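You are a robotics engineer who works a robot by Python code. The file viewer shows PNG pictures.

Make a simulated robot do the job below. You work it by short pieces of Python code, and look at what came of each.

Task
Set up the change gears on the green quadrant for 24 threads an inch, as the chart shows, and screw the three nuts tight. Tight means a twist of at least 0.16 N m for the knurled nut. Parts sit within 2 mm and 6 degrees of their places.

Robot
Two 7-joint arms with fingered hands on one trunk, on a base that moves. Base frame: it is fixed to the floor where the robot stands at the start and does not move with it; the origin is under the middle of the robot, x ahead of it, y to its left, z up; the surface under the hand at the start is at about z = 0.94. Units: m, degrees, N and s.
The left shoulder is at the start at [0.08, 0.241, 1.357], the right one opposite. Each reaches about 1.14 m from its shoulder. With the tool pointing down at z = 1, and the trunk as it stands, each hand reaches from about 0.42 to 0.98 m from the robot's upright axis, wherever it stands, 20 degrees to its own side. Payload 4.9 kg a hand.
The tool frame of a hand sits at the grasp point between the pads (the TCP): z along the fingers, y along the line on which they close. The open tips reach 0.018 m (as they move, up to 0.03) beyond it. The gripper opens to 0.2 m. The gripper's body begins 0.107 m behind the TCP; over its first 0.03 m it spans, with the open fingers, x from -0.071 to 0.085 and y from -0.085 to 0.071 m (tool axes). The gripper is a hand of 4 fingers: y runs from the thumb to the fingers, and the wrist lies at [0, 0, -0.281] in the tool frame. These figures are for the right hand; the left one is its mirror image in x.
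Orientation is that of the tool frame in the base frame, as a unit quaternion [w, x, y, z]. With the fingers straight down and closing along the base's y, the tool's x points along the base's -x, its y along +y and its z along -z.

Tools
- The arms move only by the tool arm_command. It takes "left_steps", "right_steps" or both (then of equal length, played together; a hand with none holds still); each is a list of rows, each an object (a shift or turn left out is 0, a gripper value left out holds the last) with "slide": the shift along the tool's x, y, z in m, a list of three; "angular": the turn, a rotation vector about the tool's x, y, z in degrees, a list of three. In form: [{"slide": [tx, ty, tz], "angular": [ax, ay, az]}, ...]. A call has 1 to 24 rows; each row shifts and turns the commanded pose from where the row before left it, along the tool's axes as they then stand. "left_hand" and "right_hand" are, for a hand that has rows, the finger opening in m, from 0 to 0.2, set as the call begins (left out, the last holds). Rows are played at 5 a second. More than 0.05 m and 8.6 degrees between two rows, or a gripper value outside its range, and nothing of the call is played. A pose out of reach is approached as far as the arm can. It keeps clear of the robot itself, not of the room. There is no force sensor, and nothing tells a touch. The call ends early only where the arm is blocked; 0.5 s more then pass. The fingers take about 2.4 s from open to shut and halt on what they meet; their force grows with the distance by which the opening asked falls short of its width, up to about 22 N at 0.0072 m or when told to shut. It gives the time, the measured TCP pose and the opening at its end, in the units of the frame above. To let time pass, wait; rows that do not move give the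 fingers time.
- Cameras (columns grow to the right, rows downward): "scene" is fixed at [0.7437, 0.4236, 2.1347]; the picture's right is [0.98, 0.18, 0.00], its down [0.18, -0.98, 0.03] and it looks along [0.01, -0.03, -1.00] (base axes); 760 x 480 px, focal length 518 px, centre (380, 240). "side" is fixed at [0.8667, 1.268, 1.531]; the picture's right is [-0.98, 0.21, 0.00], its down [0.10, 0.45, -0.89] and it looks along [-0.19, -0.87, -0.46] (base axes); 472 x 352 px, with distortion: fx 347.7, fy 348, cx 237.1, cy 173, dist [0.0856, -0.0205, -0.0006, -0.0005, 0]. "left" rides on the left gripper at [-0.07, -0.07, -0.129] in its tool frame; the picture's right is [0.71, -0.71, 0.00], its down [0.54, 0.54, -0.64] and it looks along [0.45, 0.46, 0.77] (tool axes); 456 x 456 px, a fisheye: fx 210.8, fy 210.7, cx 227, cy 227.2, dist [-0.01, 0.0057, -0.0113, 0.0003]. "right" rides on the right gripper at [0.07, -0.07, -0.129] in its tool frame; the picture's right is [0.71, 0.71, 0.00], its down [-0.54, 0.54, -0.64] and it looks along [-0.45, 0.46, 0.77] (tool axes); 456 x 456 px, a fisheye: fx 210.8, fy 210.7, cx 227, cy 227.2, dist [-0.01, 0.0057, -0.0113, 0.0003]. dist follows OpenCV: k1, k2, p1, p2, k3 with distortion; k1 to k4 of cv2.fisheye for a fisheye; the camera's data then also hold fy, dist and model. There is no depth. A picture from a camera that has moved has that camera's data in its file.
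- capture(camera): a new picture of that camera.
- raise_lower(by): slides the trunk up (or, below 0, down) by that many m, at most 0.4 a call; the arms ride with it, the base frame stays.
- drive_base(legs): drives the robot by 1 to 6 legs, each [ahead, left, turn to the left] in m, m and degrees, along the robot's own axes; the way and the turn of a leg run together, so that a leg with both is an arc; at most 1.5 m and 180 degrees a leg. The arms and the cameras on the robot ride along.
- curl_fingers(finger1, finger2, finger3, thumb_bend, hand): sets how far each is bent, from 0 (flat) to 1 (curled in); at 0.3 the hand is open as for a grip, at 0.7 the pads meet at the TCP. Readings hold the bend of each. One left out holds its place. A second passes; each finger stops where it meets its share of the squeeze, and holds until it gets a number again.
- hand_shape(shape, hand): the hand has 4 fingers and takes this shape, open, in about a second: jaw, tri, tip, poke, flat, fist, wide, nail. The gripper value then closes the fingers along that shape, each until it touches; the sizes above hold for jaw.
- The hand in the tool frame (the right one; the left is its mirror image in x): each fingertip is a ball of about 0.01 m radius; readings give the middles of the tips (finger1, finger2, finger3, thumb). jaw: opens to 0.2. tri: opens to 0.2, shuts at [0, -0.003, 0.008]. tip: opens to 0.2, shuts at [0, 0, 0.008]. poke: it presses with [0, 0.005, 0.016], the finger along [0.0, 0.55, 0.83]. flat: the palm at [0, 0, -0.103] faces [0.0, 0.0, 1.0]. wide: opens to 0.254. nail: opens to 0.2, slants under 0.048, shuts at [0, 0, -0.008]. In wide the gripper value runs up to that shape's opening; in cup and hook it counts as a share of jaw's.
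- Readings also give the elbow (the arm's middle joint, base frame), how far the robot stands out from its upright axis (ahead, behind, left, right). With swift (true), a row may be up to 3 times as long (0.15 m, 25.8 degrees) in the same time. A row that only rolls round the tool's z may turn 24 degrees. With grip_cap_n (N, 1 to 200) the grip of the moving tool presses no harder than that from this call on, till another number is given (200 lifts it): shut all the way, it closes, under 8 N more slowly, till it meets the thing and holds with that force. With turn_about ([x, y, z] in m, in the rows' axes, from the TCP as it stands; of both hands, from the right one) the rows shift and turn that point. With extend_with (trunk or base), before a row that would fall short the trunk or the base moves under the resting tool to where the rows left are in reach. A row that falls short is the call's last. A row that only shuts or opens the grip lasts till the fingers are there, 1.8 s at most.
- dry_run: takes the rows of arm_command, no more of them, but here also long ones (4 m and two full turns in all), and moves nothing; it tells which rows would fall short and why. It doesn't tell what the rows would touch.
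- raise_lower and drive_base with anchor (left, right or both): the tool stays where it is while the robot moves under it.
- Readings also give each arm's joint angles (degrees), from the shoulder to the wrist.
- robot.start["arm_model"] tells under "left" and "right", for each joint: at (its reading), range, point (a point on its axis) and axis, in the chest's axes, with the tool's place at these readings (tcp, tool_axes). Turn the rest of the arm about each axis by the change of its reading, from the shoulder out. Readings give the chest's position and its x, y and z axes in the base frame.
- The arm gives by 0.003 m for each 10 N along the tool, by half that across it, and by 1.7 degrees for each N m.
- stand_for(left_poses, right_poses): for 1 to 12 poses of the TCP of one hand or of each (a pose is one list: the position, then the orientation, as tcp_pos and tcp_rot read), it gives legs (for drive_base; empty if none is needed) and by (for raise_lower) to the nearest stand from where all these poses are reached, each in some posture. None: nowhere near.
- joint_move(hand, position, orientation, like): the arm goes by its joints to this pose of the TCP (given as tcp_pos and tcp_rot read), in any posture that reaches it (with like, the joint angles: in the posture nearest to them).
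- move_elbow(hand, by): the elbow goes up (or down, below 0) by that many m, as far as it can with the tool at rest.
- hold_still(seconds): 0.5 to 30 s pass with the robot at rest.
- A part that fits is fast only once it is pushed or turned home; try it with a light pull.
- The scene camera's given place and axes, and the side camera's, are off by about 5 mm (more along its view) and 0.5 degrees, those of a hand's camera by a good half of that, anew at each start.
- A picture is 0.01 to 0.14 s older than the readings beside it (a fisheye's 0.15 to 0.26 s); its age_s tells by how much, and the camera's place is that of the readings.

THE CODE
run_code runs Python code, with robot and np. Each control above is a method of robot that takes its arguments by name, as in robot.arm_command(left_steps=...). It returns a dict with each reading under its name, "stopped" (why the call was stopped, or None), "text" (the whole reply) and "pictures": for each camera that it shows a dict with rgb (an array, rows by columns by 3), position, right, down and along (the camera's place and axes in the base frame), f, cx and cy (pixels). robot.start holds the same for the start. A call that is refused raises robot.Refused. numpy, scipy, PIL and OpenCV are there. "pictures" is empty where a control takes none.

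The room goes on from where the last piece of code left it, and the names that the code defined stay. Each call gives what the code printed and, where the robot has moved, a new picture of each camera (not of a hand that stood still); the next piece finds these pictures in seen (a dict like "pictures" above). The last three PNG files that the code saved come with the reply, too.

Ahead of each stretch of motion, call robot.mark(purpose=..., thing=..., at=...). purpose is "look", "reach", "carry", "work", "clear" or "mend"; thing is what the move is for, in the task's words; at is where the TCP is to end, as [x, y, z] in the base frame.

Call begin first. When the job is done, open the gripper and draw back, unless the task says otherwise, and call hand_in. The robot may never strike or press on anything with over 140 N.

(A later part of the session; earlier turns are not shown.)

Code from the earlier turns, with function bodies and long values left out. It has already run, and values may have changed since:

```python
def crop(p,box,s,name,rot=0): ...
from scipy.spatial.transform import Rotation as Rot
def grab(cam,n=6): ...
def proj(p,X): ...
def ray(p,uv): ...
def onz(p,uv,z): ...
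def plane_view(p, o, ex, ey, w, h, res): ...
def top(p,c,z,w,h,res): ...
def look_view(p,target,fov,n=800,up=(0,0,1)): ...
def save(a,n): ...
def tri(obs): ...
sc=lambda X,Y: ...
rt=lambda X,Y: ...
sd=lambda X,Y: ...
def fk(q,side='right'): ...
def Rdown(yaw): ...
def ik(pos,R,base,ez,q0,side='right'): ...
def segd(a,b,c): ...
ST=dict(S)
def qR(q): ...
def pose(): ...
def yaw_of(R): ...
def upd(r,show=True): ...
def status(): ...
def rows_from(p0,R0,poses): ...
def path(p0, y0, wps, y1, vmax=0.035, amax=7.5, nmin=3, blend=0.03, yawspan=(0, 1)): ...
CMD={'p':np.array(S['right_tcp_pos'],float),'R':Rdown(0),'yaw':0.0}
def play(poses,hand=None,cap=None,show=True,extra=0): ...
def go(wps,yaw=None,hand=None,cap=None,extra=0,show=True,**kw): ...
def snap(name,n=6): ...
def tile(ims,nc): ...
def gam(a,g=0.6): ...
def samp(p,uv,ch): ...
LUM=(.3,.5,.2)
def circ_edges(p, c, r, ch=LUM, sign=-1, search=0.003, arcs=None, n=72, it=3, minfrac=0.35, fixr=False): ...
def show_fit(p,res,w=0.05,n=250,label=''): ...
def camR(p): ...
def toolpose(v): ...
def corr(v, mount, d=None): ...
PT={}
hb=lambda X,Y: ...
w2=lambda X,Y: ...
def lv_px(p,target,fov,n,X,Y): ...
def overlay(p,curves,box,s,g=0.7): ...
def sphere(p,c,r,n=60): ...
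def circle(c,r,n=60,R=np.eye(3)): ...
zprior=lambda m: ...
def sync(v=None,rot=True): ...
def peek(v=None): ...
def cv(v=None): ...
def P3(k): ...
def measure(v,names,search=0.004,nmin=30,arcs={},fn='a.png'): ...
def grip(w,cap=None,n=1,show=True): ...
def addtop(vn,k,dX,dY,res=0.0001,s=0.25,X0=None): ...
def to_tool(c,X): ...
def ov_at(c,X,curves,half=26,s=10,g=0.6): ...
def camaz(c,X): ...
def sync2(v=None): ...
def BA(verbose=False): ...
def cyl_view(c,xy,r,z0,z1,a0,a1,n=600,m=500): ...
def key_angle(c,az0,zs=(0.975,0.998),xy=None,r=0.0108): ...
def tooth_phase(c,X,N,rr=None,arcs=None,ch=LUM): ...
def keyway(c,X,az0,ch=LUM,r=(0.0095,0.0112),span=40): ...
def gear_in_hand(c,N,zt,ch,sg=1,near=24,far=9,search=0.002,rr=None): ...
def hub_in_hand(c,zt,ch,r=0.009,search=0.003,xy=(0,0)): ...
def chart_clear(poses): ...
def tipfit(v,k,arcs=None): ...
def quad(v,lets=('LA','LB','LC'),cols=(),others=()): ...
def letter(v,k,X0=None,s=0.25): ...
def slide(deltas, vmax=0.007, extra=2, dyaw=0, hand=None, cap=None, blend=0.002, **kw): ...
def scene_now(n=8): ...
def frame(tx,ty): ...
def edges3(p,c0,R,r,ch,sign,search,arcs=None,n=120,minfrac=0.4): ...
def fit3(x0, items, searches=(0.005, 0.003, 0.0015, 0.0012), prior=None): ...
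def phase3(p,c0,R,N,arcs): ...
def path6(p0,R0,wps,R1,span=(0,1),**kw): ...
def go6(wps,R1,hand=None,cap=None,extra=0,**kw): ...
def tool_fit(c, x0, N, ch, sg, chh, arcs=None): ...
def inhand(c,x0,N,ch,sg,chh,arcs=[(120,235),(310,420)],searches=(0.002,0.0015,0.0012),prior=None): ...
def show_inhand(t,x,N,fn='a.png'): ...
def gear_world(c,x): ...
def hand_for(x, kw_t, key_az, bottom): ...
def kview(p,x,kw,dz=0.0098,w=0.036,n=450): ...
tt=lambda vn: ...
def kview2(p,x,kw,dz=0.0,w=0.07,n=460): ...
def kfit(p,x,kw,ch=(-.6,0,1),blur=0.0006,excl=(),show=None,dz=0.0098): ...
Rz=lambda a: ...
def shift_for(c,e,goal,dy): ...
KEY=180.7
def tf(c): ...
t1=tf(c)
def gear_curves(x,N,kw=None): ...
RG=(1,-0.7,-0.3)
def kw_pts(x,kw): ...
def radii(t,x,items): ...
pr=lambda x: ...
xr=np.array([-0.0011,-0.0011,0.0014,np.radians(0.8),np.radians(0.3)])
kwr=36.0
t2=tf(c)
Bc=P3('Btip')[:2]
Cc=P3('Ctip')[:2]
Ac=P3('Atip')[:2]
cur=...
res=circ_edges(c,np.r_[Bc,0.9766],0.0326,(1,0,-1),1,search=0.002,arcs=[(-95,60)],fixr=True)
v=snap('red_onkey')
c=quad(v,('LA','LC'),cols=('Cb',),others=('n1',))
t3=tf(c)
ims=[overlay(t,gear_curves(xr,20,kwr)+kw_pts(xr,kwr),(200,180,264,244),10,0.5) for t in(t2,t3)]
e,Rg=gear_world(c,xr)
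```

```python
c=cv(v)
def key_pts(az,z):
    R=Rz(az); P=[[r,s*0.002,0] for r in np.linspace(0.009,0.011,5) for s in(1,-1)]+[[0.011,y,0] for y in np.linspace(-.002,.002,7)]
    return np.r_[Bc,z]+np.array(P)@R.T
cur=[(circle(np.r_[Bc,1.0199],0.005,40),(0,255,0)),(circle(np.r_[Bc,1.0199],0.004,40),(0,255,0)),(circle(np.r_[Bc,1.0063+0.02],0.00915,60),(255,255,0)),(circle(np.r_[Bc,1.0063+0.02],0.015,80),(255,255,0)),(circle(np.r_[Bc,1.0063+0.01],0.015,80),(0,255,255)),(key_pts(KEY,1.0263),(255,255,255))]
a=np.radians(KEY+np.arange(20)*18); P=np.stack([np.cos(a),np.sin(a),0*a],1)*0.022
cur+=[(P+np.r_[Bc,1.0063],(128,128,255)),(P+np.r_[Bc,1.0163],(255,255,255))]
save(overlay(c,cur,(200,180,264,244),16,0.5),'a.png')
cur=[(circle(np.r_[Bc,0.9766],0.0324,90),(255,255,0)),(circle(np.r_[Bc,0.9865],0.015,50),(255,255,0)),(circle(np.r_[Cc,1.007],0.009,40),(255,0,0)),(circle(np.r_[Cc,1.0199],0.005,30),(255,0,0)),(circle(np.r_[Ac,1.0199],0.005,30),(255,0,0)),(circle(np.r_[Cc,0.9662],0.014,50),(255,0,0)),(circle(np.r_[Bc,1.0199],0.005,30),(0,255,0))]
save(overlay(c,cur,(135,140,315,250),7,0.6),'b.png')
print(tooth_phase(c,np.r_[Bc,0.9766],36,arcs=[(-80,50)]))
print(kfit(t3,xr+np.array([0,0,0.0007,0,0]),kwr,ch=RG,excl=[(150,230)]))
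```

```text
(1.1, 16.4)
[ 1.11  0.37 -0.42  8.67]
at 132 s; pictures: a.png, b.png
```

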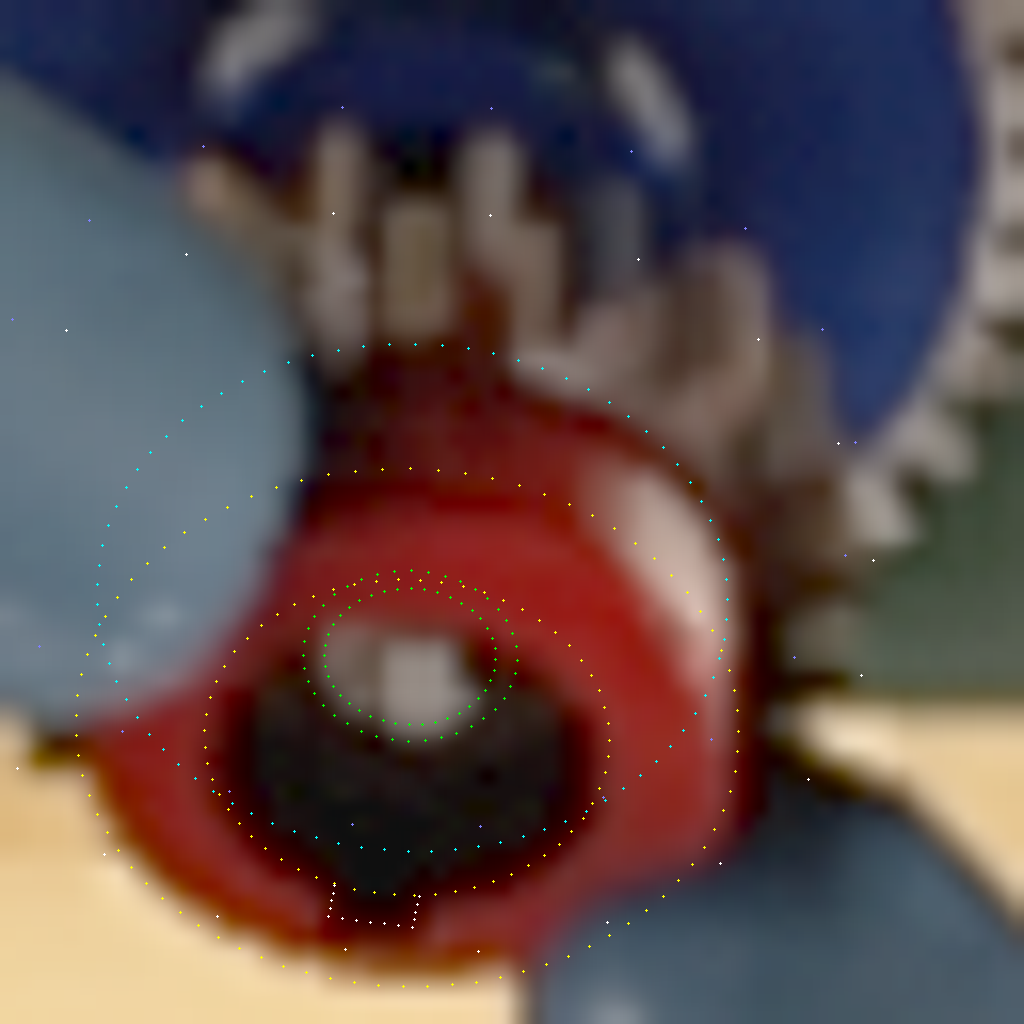

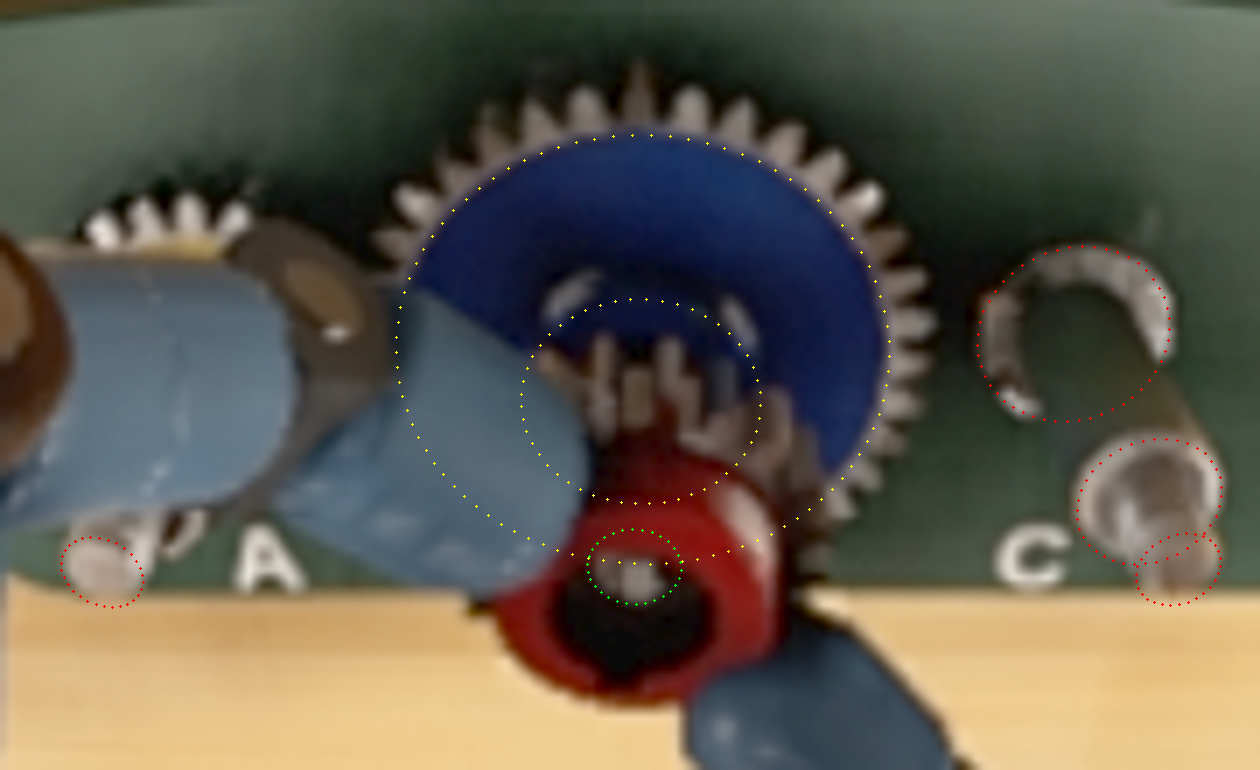

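```python
p=CMD['p'].copy(); R0=CMD['R'].copy()
D=[(0,0,2),(0.1,0,3.6),(0.6,0.2,3.6),(1.1,0.4,3.4),(1.5,0.5,3.0),(1.5,0.5,2.0),(1.4,0.5,0.5)]
r=play([(p+np.array(d)*1e-3,R0) for d in D],extra=2)
v=snap('red_onkey2'); c=quad(v,('LA','LC'),cols=('Cb',),others=('n1',)); t4=tf(c)
e,Rg=gear_world(c,xr); print('bottom',e-Rg[:,2]*0.0101,'off',(e-Rg[:,2]*0.0101)[:2]-Bc,'axis',Rg[:,2],ST['right_width'])
def red_ov(c,zb,fn='a.png'):
    cur=[(circle(np.r_[Bc,1.0199],0.005,40),(0,255,0)),(circle(np.r_[Bc,zb+0.02],0.00915,60),(255,255,0)),(circle(np.r_[Bc,zb+0.02],0.015,80),(255,255,0)),(circle(np.r_[Bc,zb+0.01],0.015,80),(0,255,255)),(key_pts(KEY,zb+0.02),(255,255,255))]
    a=np.radians(KEY+np.arange(20)*18); P=np.stack([np.cos(a),np.sin(a),0*a],1)*0.022
    cur+=[(P+np.r_[Bc,zb],(128,128,255)),(P+np.r_[Bc,zb+0.01],(255,255,255))]
    save(ov_at(c,np.r_[Bc,zb+0.012],cur,32,14,0.5),fn)
red_ov(c,(e-Rg[:,2]*0.0101)[2]+0.0005)
```

```text
t 134.0 stop None tcp [0.6573 0.1736 1.0088] yaw 144.47 zaxis [0.0099 0.0178] w 0.0263 q [53.3, 83.4, -96.8, 131.4, 79.9, -88.2, -145.5]
   tips [[0.1154, 0.0003, 0.0054], [0.0003, 0.0217, -0.0094], [-0.1241, 0.0002, 0.0035], [0.0001, -0.021, -0.0089]] elbow [0.6041, -0.2443, 1.3066]
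   meas-cmd mm [-1.52 -2.6  -3.09] rot [ 0.2  -0.35  0.07]
Cb d [0.4 0.1] r 13.9 29 0.23 True
n1 d [-0.2 -0.1] r 14.5 70 0.18 True
mount mm [ 1.23  0.12 -0.09] deg [-0.15 -0.02 -0.42] sd [0.29 0.31 0.51] [0.05 0.05 0.07] rms 0.49
  red_aboveB [ 0.23 -0.29  0.01] [ 0.03 -0.01  0.1 ]
  red_onkey [ 0.27  0.67 -0.86] [ 0.01 -0.01  0.03]
  red_onkey2 [-0.07 -0.34  0.62] [ 0.03 -0.02  0.1 ]
bottom [0.65959418 0.17373322 1.00075338] off [0.00112425 0.00043885] axis [-0.00285452 -0.00374294  0.99998892] 0.0263
at 134 s; pictures: scene, right, side, a.png
```

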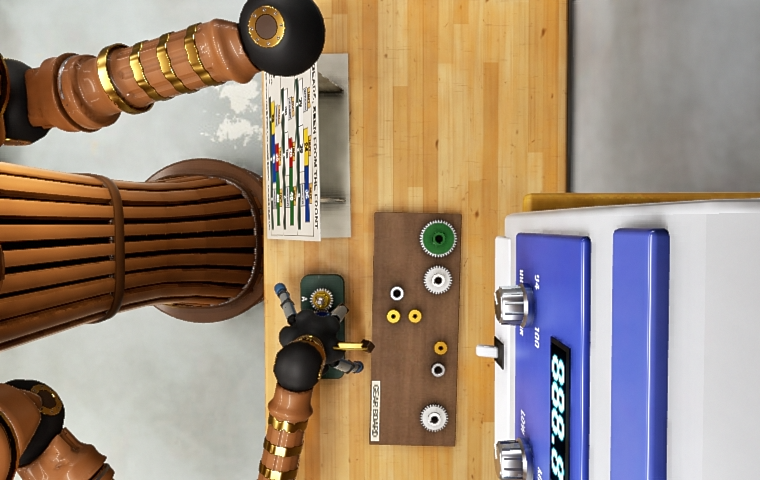

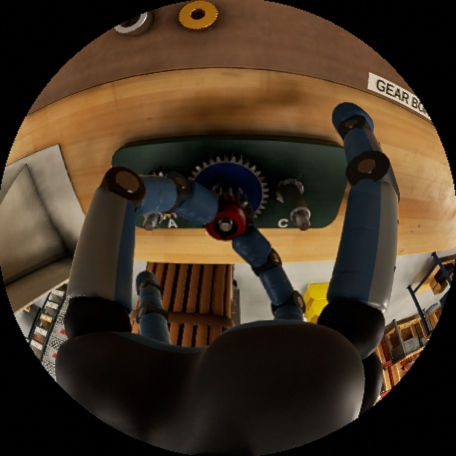

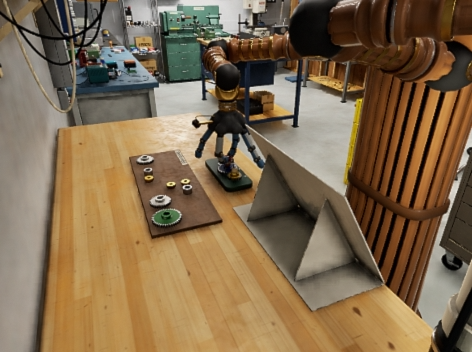

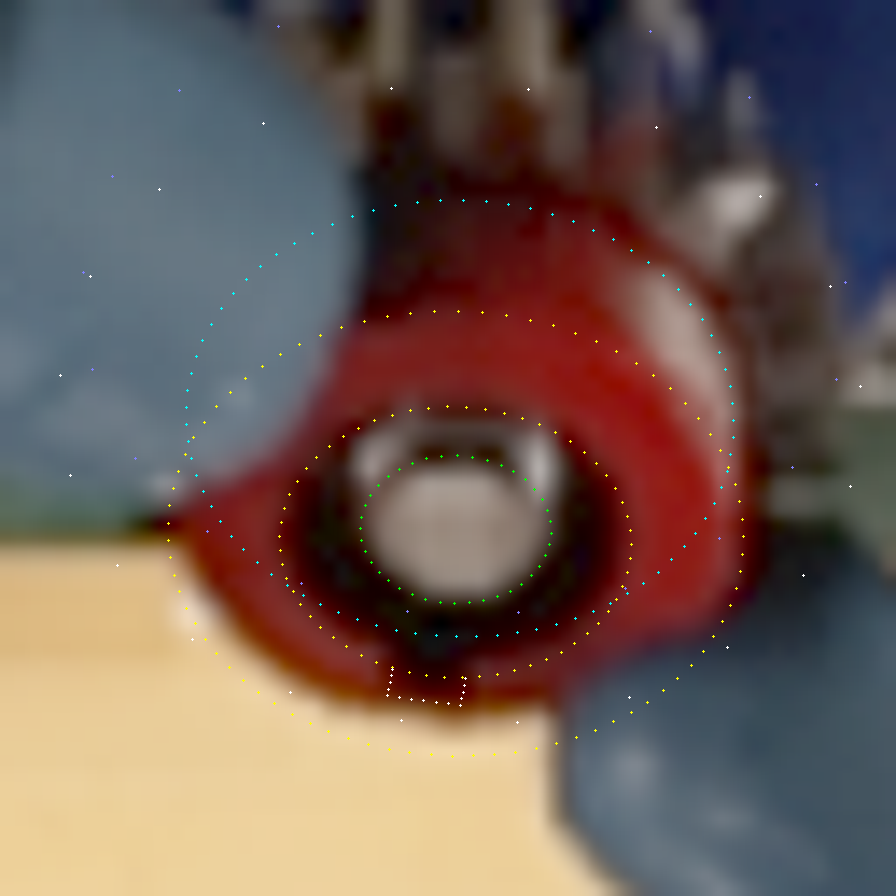

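```python
r=slide([-0.0004,-0.0001,-0.0155],vmax=0.004,extra=2)
v=snap('red_down'); c=quad(v,('LA','LC'),cols=('Cb',),others=('n1',)); t5=tf(c)
e,Rg=gear_world(c,xr); print('bottom',e-Rg[:,2]*0.0101,'off',(e-Rg[:,2]*0.0101)[:2]-Bc,'axis',Rg[:,2],ST['right_width'])
red_ov(c,0.9865)
print(tooth_phase(c,np.r_[Bc,0.9766],36,arcs=[(-80,50)]))
```

```text
t 135.9 stop None tcp [0.6588 0.1751 0.9962] yaw 144.47 zaxis [0.0099 0.0178] w 0.0257 q [53.3, 82.5, -98.3, 131.0, 78.2, -87.7, -145.8]
   tips [[0.1154, 0.0003, 0.0054], [0.0003, 0.0217, -0.0094], [-0.1241, 0.0002, 0.0035], [-0.0003, -0.0226, -0.0078]] elbow [0.6014, -0.2432, 1.2964]
   meas-cmd mm [ 0.38 -1.   -0.19] rot [ 0.2  -0.35  0.07]
Cb d [-1.   1.1] r 14.1 25 0.27 True
n1 d [-1.2  0.9] r 14.6 52 0.17 True
mount mm [ 1.27  0.15 -0.1 ] deg [-0.14 -0.02 -0.41] sd [0.29 0.31 0.5 ] [0.05 0.05 0.07] rms 0.51
  red_onkey [ 0.21  0.77 -0.89] [ 0.01 -0.    0.03]
  red_onkey2 [-0.14 -0.27  0.58] [ 0.03 -0.02  0.1 ]
  red_down [ 0.97 -1.09 -0.07] [ 0.05 -0.04  0.05]
big red_down LA [0.85 0.32]
bottom [0.65949901 0.17369158 0.98730261] off [0.00102907 0.0003972 ] axis [-0.00270967 -0.00451225  0.99998615] 0.0257
(0.84, 11.5)
at 136 s; pictures: scene, right, side, a.png
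```

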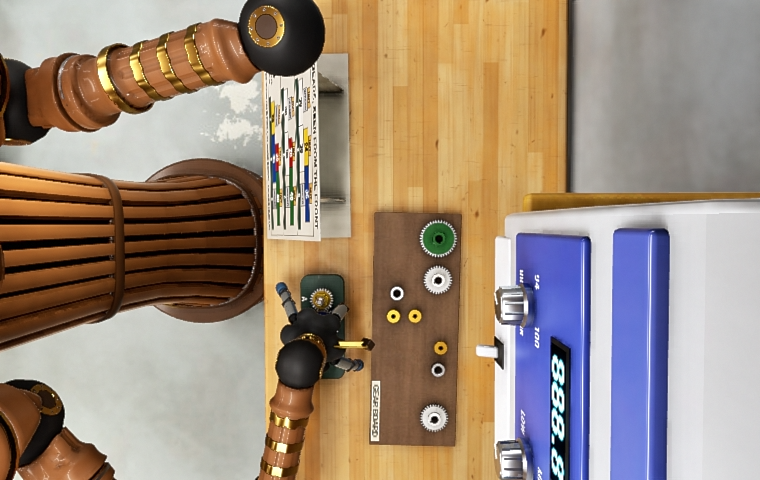

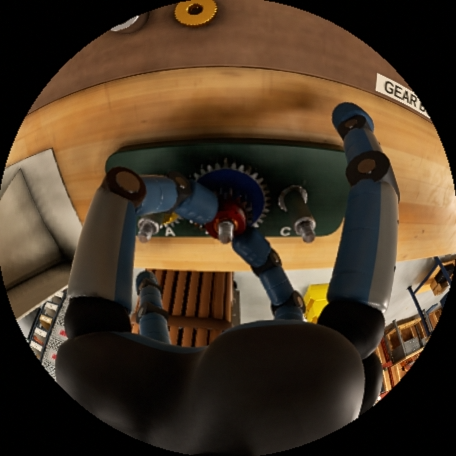

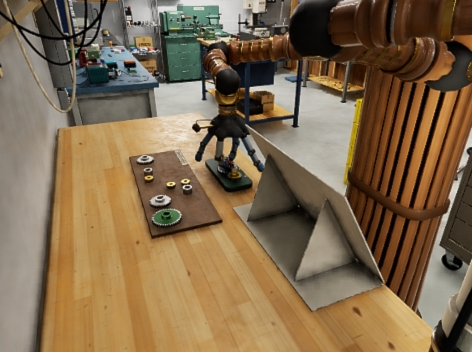

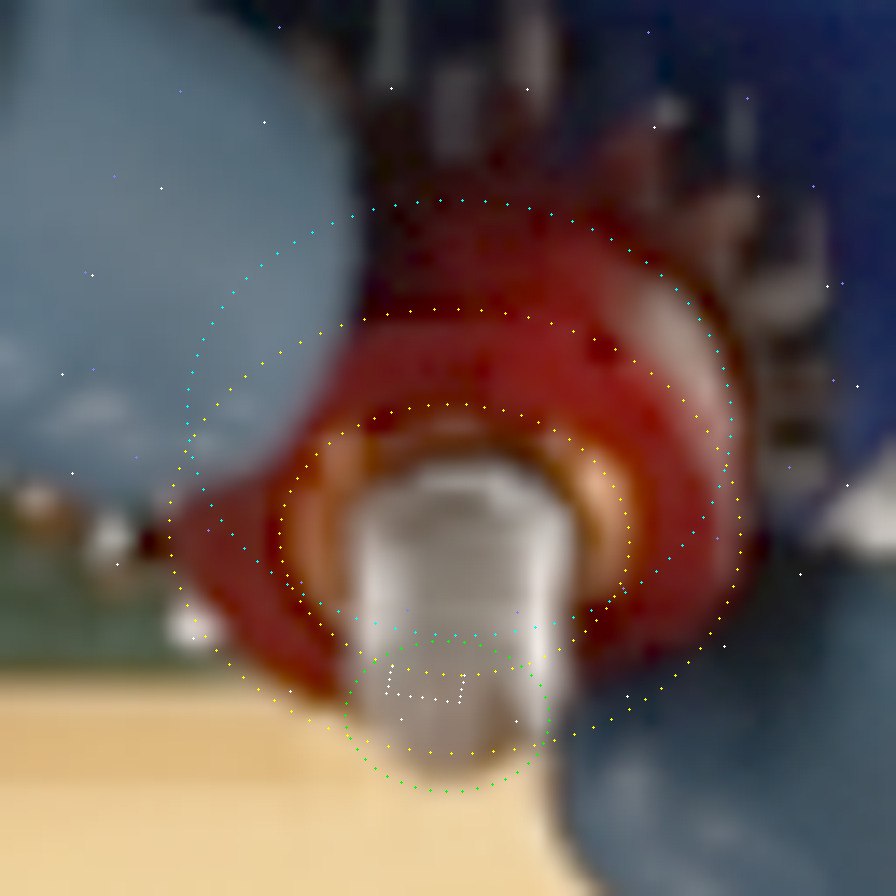

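```python
CMD['p']=CMD['p']+np.array([-0.0002,-0.0022,-0.0026]); CMD['R']=Rot.from_rotvec(np.radians([0.2,-0.35,0.1])).as_matrix()@CMD['R']; CMD['yaw']=yaw_of(CMD['R'])
p=CMD['p'].copy(); R0=CMD['R'].copy()
robot.mark(purpose='clear',thing='red gear on stud B',at=[p[0],p[1],1.04])
r=play([(p+np.array([0,0,0.0015]),R0),(p+np.array([0,0,0.002]),R0),(p+np.array([0,0,0.006]),R0),(p+np.array([0,0,0.018]),R0)],hand=0.038,show=False)
S2=P3('sp2'); print(S2)
robot.mark(purpose='reach',thing='spacer for stud C',at=[S2[0],S2[1],0.9605])
r=go6([[p[0],p[1],1.05],[S2[0],S2[1],1.025],[S2[0],S2[1],0.982]],Rdown(62),extra=2,vmax=0.036,amax=8,blend=0.03,span=(0.12,0.9))
v=snap('over_sp2'); measure(v,['sp2','n3','n2','w2'],fn='a.png'); BA(); c=cv(v)
print(c['tp'],yaw_of(c['TR']),c['TR'][:,2],'sp2 in tool',to_tool(c,P3('sp2'))*1e3, ST['right_width'])
```

```text
[0.93478606 0.12052123 0.97312442]
t 140.9 stop None tcp [0.9344 0.1187 0.9806] yaw 62.36 zaxis [-0.0017 -0.001 ] w 0.0386 q [43.5, 80.6, -91.2, 84.4, 80.8, -87.9, -100.8]
   tips [[0.1458, -0.0002, -0.0128], [-0.0001, 0.0279, -0.0077], [-0.1466, 0.0005, -0.0131], [0.0002, -0.0298, -0.0077]] elbow [0.6409, -0.1783, 1.2854]
   meas-cmd mm [-0.39 -1.82 -1.4 ] rot [-0.06  0.1   0.36]
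sp2 d [-0.1  0. ] r 14.5 56 0.22 True
n3 d [-0.5 -0. ] r 14.8 61 0.28 True
n2 d [-0.9  0.8] r 15.1 56 0.3 True
w2 d [-0.2 -0.7] r 9.1 67 0.06 True
mount mm [ 1.27  0.2  -0.1 ] deg [-0.13 -0.02 -0.4 ] sd [0.28 0.3  0.5 ] [0.05 0.05 0.07] rms 0.51
  red_onkey2 [-0.13 -0.27  0.6 ] [ 0.03 -0.02  0.1 ]
  red_down [ 0.99 -1.08 -0.05] [ 0.05 -0.05  0.06]
  over_sp2 [ 0.14  0.5  -0.65] [-0.01 -0.02 -0.01]
big red_down LA [0.85 0.32]
[0.93381009 0.12013936 0.98123375] 62.284293120956214 [-0.00543878  0.00200239 -0.9999832 ] sp2 in tool [-0.80275446 -0.77974872  8.04683841] 0.0386
at 141 s; pictures: scene, right, side, a.png
```

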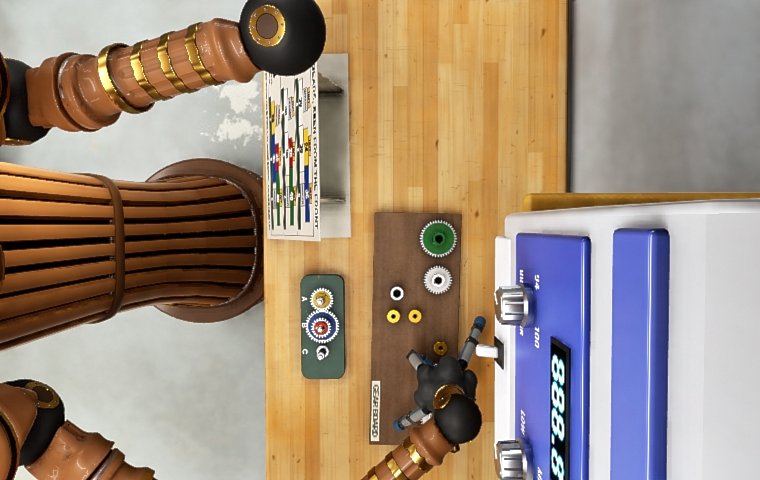

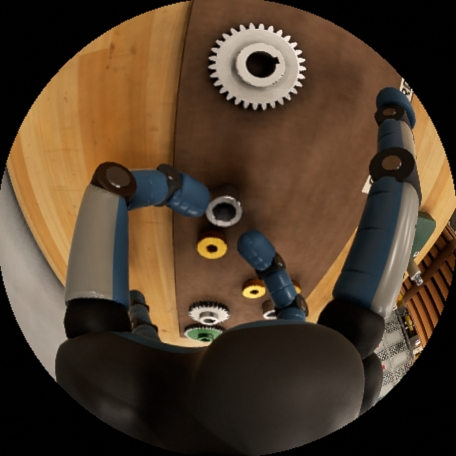

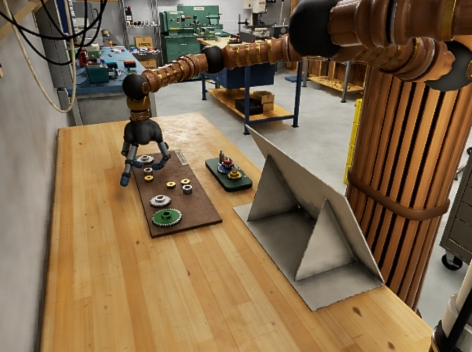

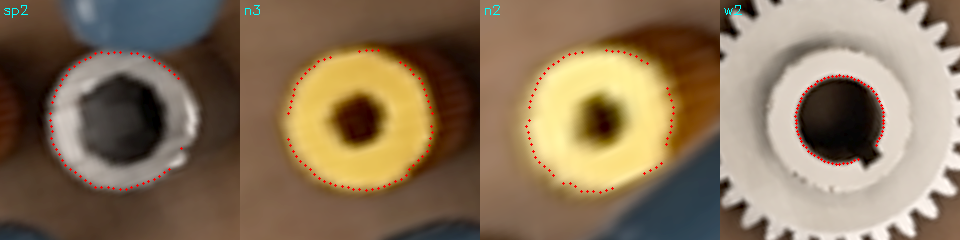

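```python
r=slide([0.0005,0.0006,-0.0207],vmax=0.009,extra=1)
r=grip(0.0,15,n=1)
v=snap('grip_sp2'); measure(v,['n3','n2','w2'],fn=None); BA(); c=cv(v)
res=circ_edges(c,P3('sp2'),0.0146,LUM,-1,search=0.003); print(res['c']-P3('sp2'),res['r'],res['n'])
print(c['tp'],yaw_of(c['TR']),c['TR'][:,2],'sp2 in tool',to_tool(c,res['c'])*1e3, ST['right_width'])
save(ov_at(c,res['c'],[(circle(res['c'],0.015),(255,0,0)),(circle(res['c'],0.009),(255,0,0)),(circle(res['c']-[0,0,0.02],0.015),(0,255,0))],36,12,0.6),'a.png')
```

```text
t 142.1 stop None tcp [0.936  0.1204 0.9616] yaw 62.36 zaxis [-0.0027  0.0007] w 0.0386 q [43.2, 80.0, -92.8, 83.5, 80.4, -86.1, -101.0]
   tips [[0.1458, -0.0002, -0.0128], [-0.0001, 0.0279, -0.0077], [-0.1466, 0.0005, -0.0131], [0.0002, -0.0298, -0.0077]] elbow [0.6433, -0.1754, 1.283]
   meas-cmd mm [ 0.71 -0.72  0.3 ] rot [0.04 0.16 0.36]
t 143.6 stop None tcp [0.9361 0.1205 0.9615] yaw 62.36 zaxis [-0.0017 -0.001 ] w 0.0256 q [43.2, 80.0, -92.8, 83.6, 80.4, -86.1, -101.0]
   tips [[0.1301, -0.0001, -0.0019], [0.0002, 0.0222, -0.009], [-0.1301, -0.0003, -0.0019], [-0.0005, -0.0213, -0.0077]] elbow [0.6433, -0.1754, 1.283]
n3 d [-0.1  1.2] r 14.5 65 0.25 True
n2 d [-0.6  1.3] r 15.1 46 0.33 True
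w2 d [0.1 0. ] r 9.2 67 0.09 True
mount mm [ 1.27  0.2  -0.1 ] deg [-0.13 -0.02 -0.4 ] sd [0.27 0.29 0.51] [0.05 0.05 0.07] rms 0.51
  red_down [ 0.99 -1.08 -0.04] [ 0.05 -0.05  0.06]
  over_sp2 [ 0.16  0.5  -0.59] [-0.01 -0.03 -0.01]
  grip_sp2 [-0.17 -0.15 -0.76] [-0.    0.   -0.02]
big red_down LA [0.86 0.32]
[-0.00037605 -0.00036282  0.        ] 0.014940556107304772 53
[0.93472585 0.12146161 0.96030715] 62.32849446836462 [-6.56639208e-03  6.23564181e-04 -9.99978247e-01] sp2 in tool [  1.30019449  -0.30040395 -12.90106107] 0.0256
at 144 s; pictures: scene, right, side, a.png
```

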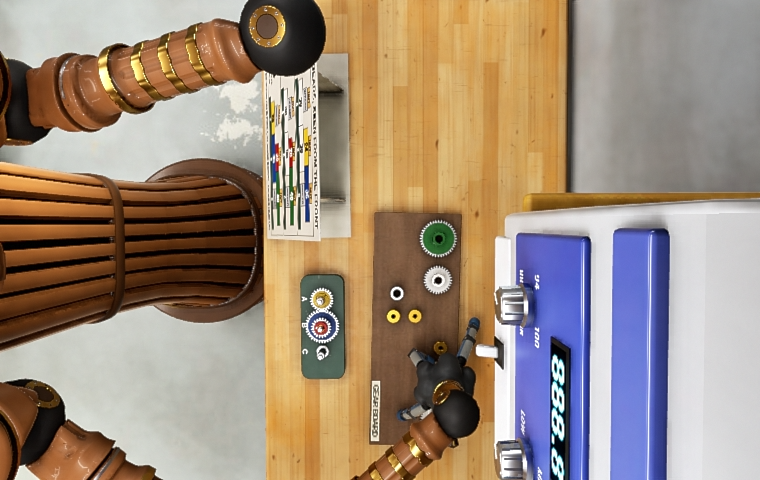

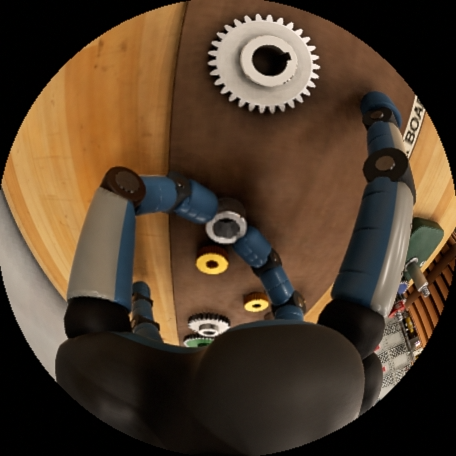

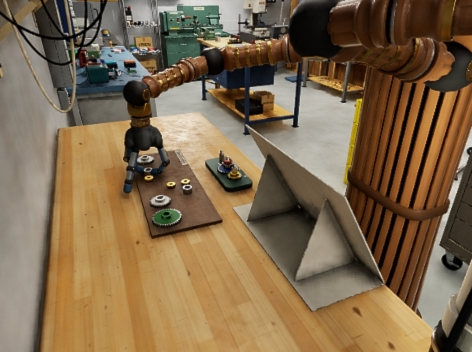

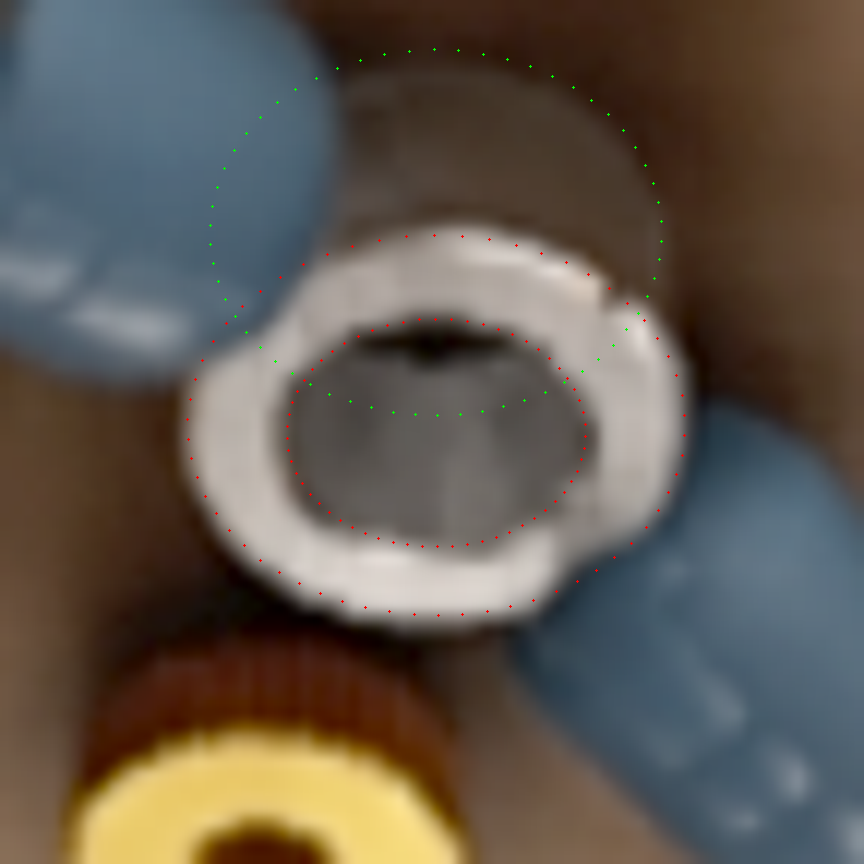

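```python
SPT=to_tool(c,res['c']); v_sp=v
dp=c['tp']-CMD['p']; print(dp*1e3)
CMD['p']=c['tp'].copy(); p=CMD['p'].copy(); R0=CMD['R'].copy()
Cc=P3('Ctip')[:2]; off=(c['TR']@SPT)
tgt=np.r_[Cc-off[:2],1.0115+0.02-off[2]]; print(tgt)
robot.mark(purpose='carry',thing='spacer onto stud C',at=[tgt[0],tgt[1],0.9735])
r=play([(p+np.array([0,0,dz]),R0) for dz in (0.0,0.003,0.010)],show=False)
r=go6([[p[0],p[1],1.03],[tgt[0]+0.04,tgt[1],1.048],[tgt[0],tgt[1],1.048],tgt],R0,extra=2,vmax=0.03,blend=0.025)
v=snap('sp_aboveC'); c=quad(v,('LA','LB','LC'))
X=c['tp']+c['TR']@SPT
res=circ_edges(c,X,0.0149,LUM,-1,search=0.002); print('inhand shift',(res['c']-X)*1e3,res['r'],res['n'],'off C',(res['c'][:2]-Cc)*1e3,'bottom z',X[2]-0.02,ST['right_width'])
cur=[(circle(X,0.015),(255,0,0)),(circle(X,0.009),(255,0,0)),(circle(X-[0,0,0.02],0.015),(0,255,0)),(circle(np.r_[Cc,1.0199],0.005),(0,255,255)),(circle(np.r_[Cc,0.9662],0.014),(0,255,255)),(circle(np.r_[Bc,1.0199],0.005),(0,255,255)),(circle(np.r_[Ac,1.0199],0.005),(0,255,255)),(circle(np.r_[Bc,1.0065],0.015),(0,255,255))]
save(ov_at(c,X,cur,65,7,0.6),'a.png')
```

```text
[-0.56020815  0.34038101 -0.99285449]
[0.66986905 0.11536079 1.01859781]
t 147.9 stop None tcp [0.6711 0.1153 1.0213] yaw 62.26 zaxis [-0.0007 -0.0027] w 0.0258 q [61.0, 81.4, -94.0, 131.5, 80.9, -92.8, -71.2]
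   tips [[0.1156, 0.0003, 0.0066], [0.0002, 0.0222, -0.009], [-0.1146, 0.001, 0.007], [-0.0005, -0.0213, -0.0077]] elbow [0.5618, -0.2859, 1.2937]
   meas-cmd mm [ 1.23 -0.06  2.7 ] rot [-0.16  0.04  0.26]
mount mm [ 1.27  0.19 -0.09] deg [-0.13 -0.02 -0.4 ] sd [0.27 0.29 0.51] [0.05 0.05 0.07] rms 0.82
  over_sp2 [ 0.15  0.5  -0.57] [-0.01 -0.03 -0.01]
  grip_sp2 [-0.19 -0.15 -0.74] [-0.    0.   -0.02]
  sp_aboveC [ 0.3  -0.38 -0.64] [ 0.   -0.01  0.03]
big red_down LA [0.85 0.31]
big sp_aboveC LB [-0.8  -4.61]
inhand shift [-0.12261433  0.37863851  0.        ] 0.014504632329350429 49 off C [ 1.01454983 -0.69346834] bottom z 1.0132718607435653 0.0258
at 148 s; pictures: scene, right, side, a.png
```

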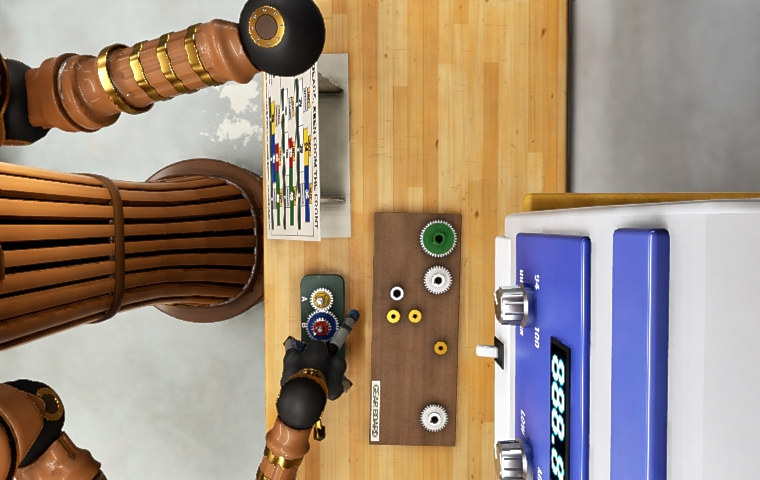

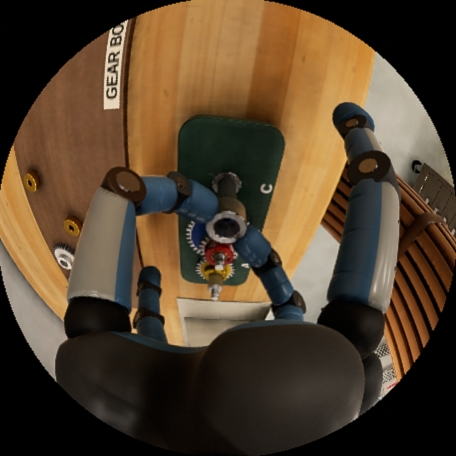

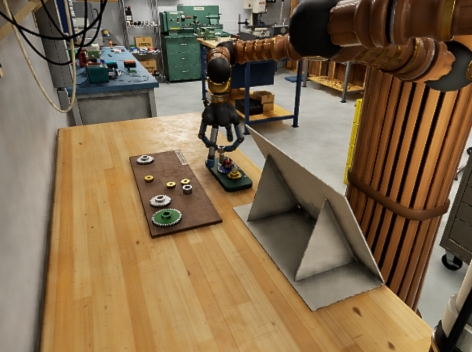

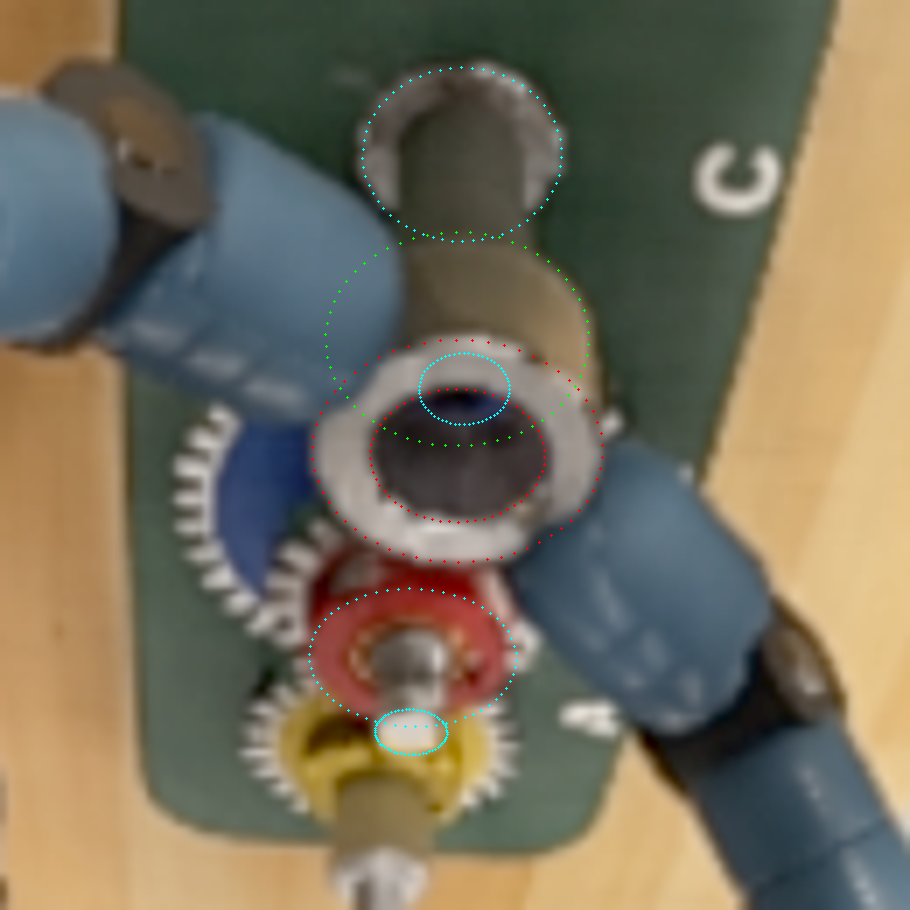

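```python
PT.pop((v['name'],'LB'),None); PT.pop((v['name'],'LA'),None)
c=quad(v,('LC',),cols=('Cb',),others=('n3','n2'))
X=c['tp']+c['TR']@SPT
res=circ_edges(c,X,0.0149,LUM,-1,search=0.002); print('inhand shift',(res['c']-X)*1e3,res['r'],res['n'],'off C',(res['c'][:2]-Cc)*1e3,'bottom z',X[2]-0.02)
az=camaz(c,X); print(az)
rb=circ_edges(c,X-[0,0,0.02],0.0149,(1,0,-0.6),-1,search=0.0025,arcs=[(az-95,az+25)],fixr=True); print('bottom',(rb['c'][:2]-Cc)*1e3,rb['n'],rb['rms'])
cur=[(circle(res['c'],0.015),(255,0,0)),(circle(rb['c'],0.015),(0,255,0)),(circle(np.r_[Cc,1.0199],0.005),(0,255,255)),(circle(np.r_[Cc,0.9662],0.014),(0,255,255)),(circle(np.r_[Cc,0.9662],0.009),(0,255,255)),(circle(np.r_[Cc,1.007],0.009),(0,255,255)),(circle(np.r_[Bc,1.0199],0.005),(0,255,255)),(circle(np.r_[Bc,1.0065],0.015),(0,255,255))]
save(ov_at(c,X-[0,0,0.012],cur,50,10,0.6),'a.png')
```

```text
Cb d [ 0.4 -0.2] r 14.3 37 0.19 True
n3 d [-1.2 -0.1] r 14.5 39 0.26 True
n2 d [-0.2 -0.5] r 14.7 38 0.3 True
mount mm [ 1.28  0.21 -0.09] deg [-0.13 -0.02 -0.4 ] sd [0.27 0.29 0.51] [0.05 0.05 0.07] rms 0.51
  over_sp2 [ 0.15  0.51 -0.59] [-0.01 -0.03 -0.01]
  grip_sp2 [-0.19 -0.14 -0.75] [-0.    0.   -0.02]
  sp_aboveC [ 0.23 -0.44 -0.22] [-0.   -0.02 -0.  ]
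big red_down LA [0.86 0.32]
inhand shift [-0.12850203  0.3914031   0.        ] 0.014494941730202328 49 off C [ 0.93402176 -0.73332622] bottom z 1.0136899997229403
-72.42016051310567
bottom [ 0.57929809 -0.74102313] 13 0.07610303084239202
at 148 s; pictures: a.png
```

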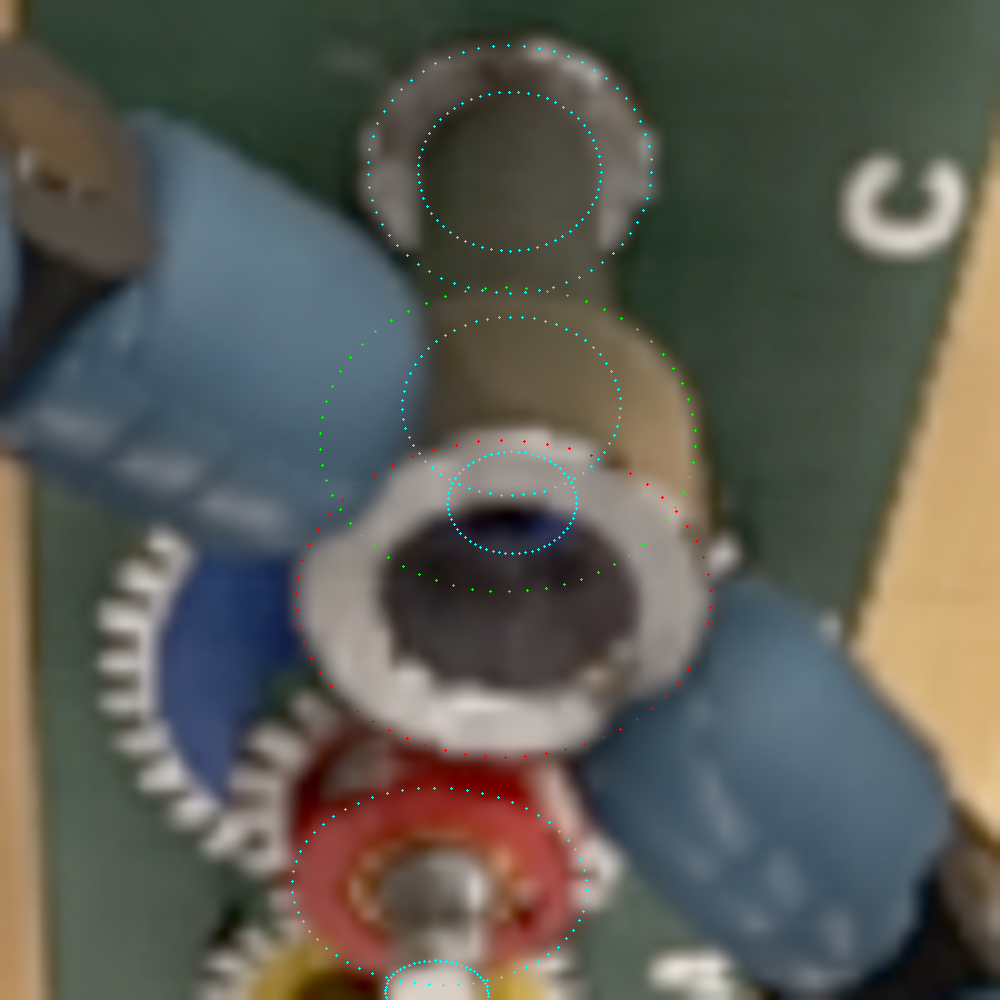

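```python
z0=c['tp'][2]
r=slide([[-0.0006,0.0007,-0.004],[-0.0006,0.0007,-0.0112]],vmax=0.004,extra=2)
v=snap('sp_onC'); c=quad(v,('LC',),cols=('Cb',),others=('n3','n2'))
X=c['tp']+c['TR']@SPT
res=circ_edges(c,X,0.0149,LUM,-1,search=0.002); print('dz',(c['tp'][2]-z0)*1e3,'inhand shift',(res['c']-X)*1e3,res['r'],res['n'],'off C',(res['c'][:2]-Cc)*1e3,'bottom z',X[2]-0.02)
cur=[(circle(res['c'],0.015),(255,0,0)),(circle(np.r_[Cc,1.0199],0.005),(0,255,255)),(circle(np.r_[Cc,0.9662],0.014),(0,255,255)),(circle(np.r_[Bc,1.0199],0.005),(0,255,255)),(circle(np.r_[Bc,1.0065],0.015),(0,255,255))]
save(ov_at(c,X-[0,0,0.012],cur,50,7,0.6),'a.png')
```

```text
t 149.4 stop None tcp [0.6709 0.1145 1.0086] yaw 62.16 zaxis [-0.0024 -0.0038] w 0.0259 q [60.9, 80.6, -95.3, 131.3, 79.4, -92.4, -71.3]
   tips [[0.1156, 0.0003, 0.0066], [0.0002, 0.0222, -0.009], [-0.1146, 0.001, 0.007], [0.0001, -0.0213, -0.0089]] elbow [0.5631, -0.2851, 1.2856]
   meas-cmd mm [ 1.63 -1.56  1.2 ] rot [-0.22  0.14  0.16]
Cb d [0.9 0.2] r 14.1 34 0.2 True
n3 d [0.8 0.4] r 14.8 44 0.27 True
n2 d [1.5 0.7] r 15.1 45 0.3 True
mount mm [ 1.28  0.23 -0.1 ] deg [-0.13 -0.02 -0.4 ] sd [0.27 0.29 0.5 ] [0.05 0.05 0.07] rms 0.51
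  grip_sp2 [-0.17 -0.13 -0.74] [-0.    0.   -0.02]
  sp_aboveC [ 0.25 -0.41 -0.21] [-0.   -0.02 -0.  ]
  sp_onC [-0.53 -0.18 -0.42] [-0.   -0.    0.02]
big red_down LA [0.86 0.33]
dz -10.860906639142298 inhand shift [-0.20661424  0.43963869  0.        ] 0.014411310006968369 49 off C [0.18271255 0.77833497] bottom z 1.0028295323238166
at 149 s; pictures: scene, right, side, a.png
```

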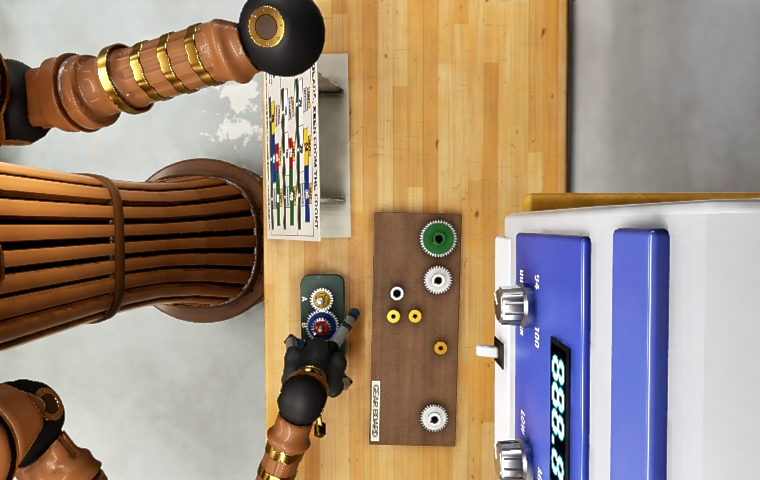

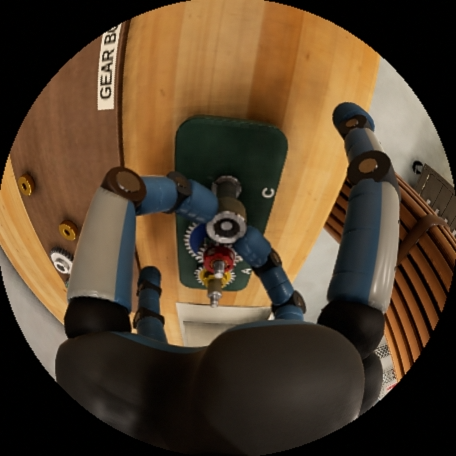

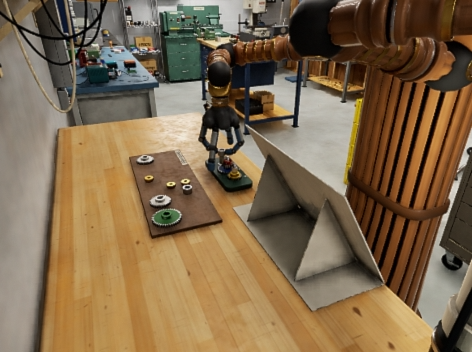

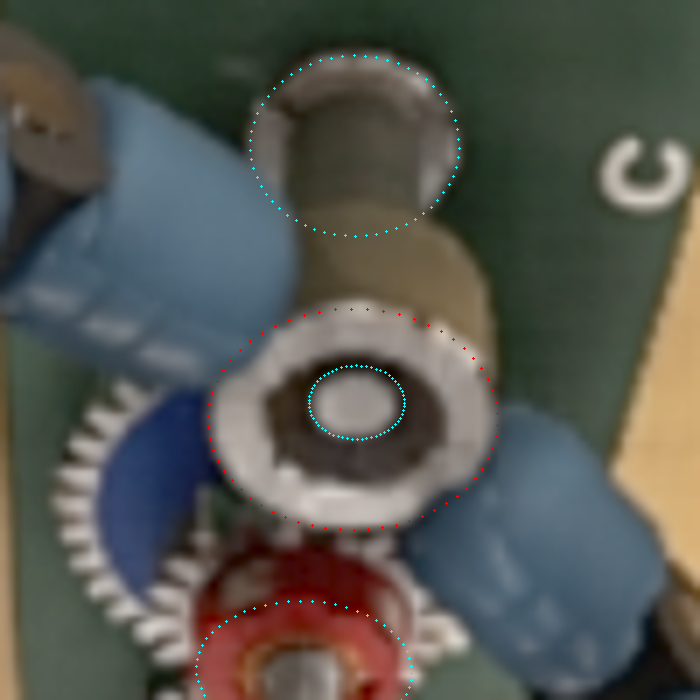

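```python
r=slide([0.0,-0.0004,-0.0368],vmax=0.008,extra=2)
v=snap('sp_downC'); c=quad(v,('LC',),cols=(),others=())
X=c['tp']+c['TR']@SPT
res=circ_edges(c,np.r_[Cc,0.9865],0.0149,LUM,-1,search=0.002,arcs=[(170,400)]); print('tp',c['tp'],'top off',(res['c'][:2]-Cc)*1e3,res['r'],res['n'],'bottom z',X[2]-0.02)
cur=[(circle(np.r_[Cc,0.9865],0.015),(255,0,0)),(circle(np.r_[Cc,1.0199],0.005),(0,255,255)),(circle(np.r_[Cc,1.007],0.009),(0,255,255)),(circle(np.r_[Cc,0.9665],0.015),(0,255,255)),(circle(np.r_[Bc,1.0199],0.005),(0,255,255))]
save(ov_at(c,np.r_[Cc,0.99],cur,50,8,0.6),'a.png')
```

```text
t 151.3 stop None tcp [0.6691 0.1138 0.9726] yaw 62.16 zaxis [-0.0034 -0.0021] w 0.0251 q [61.3, 78.2, -99.4, 130.2, 75.0, -90.7, -72.1]
   tips [[0.1156, 0.0003, 0.0066], [0.0001, 0.0224, -0.0082], [-0.1146, 0.001, 0.007], [0.0001, -0.0213, -0.0089]] elbow [0.5598, -0.2823, 1.2607]
   meas-cmd mm [-0.17 -1.86  2.  ] rot [-0.12  0.2   0.16]
mount mm [ 1.29  0.23 -0.1 ] deg [-0.13 -0.02 -0.4 ] sd [0.27 0.29 0.5 ] [0.05 0.05 0.07] rms 0.5
  sp_aboveC [ 0.27 -0.39 -0.21] [-0.   -0.02 -0.01]
  sp_onC [-0.51 -0.15 -0.42] [-0.   -0.    0.02]
  sp_downC [-0.32 -0.33 -0.04] [-0.  0.  0.]
big red_down LA [0.87 0.33]
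tp [0.66986468 0.11546807 0.97266434] top off [ 0.34969116 -0.84589444] 0.01474947956992737 31 bottom z 0.9655688053440112
at 151 s; pictures: scene, right, side, a.png
```

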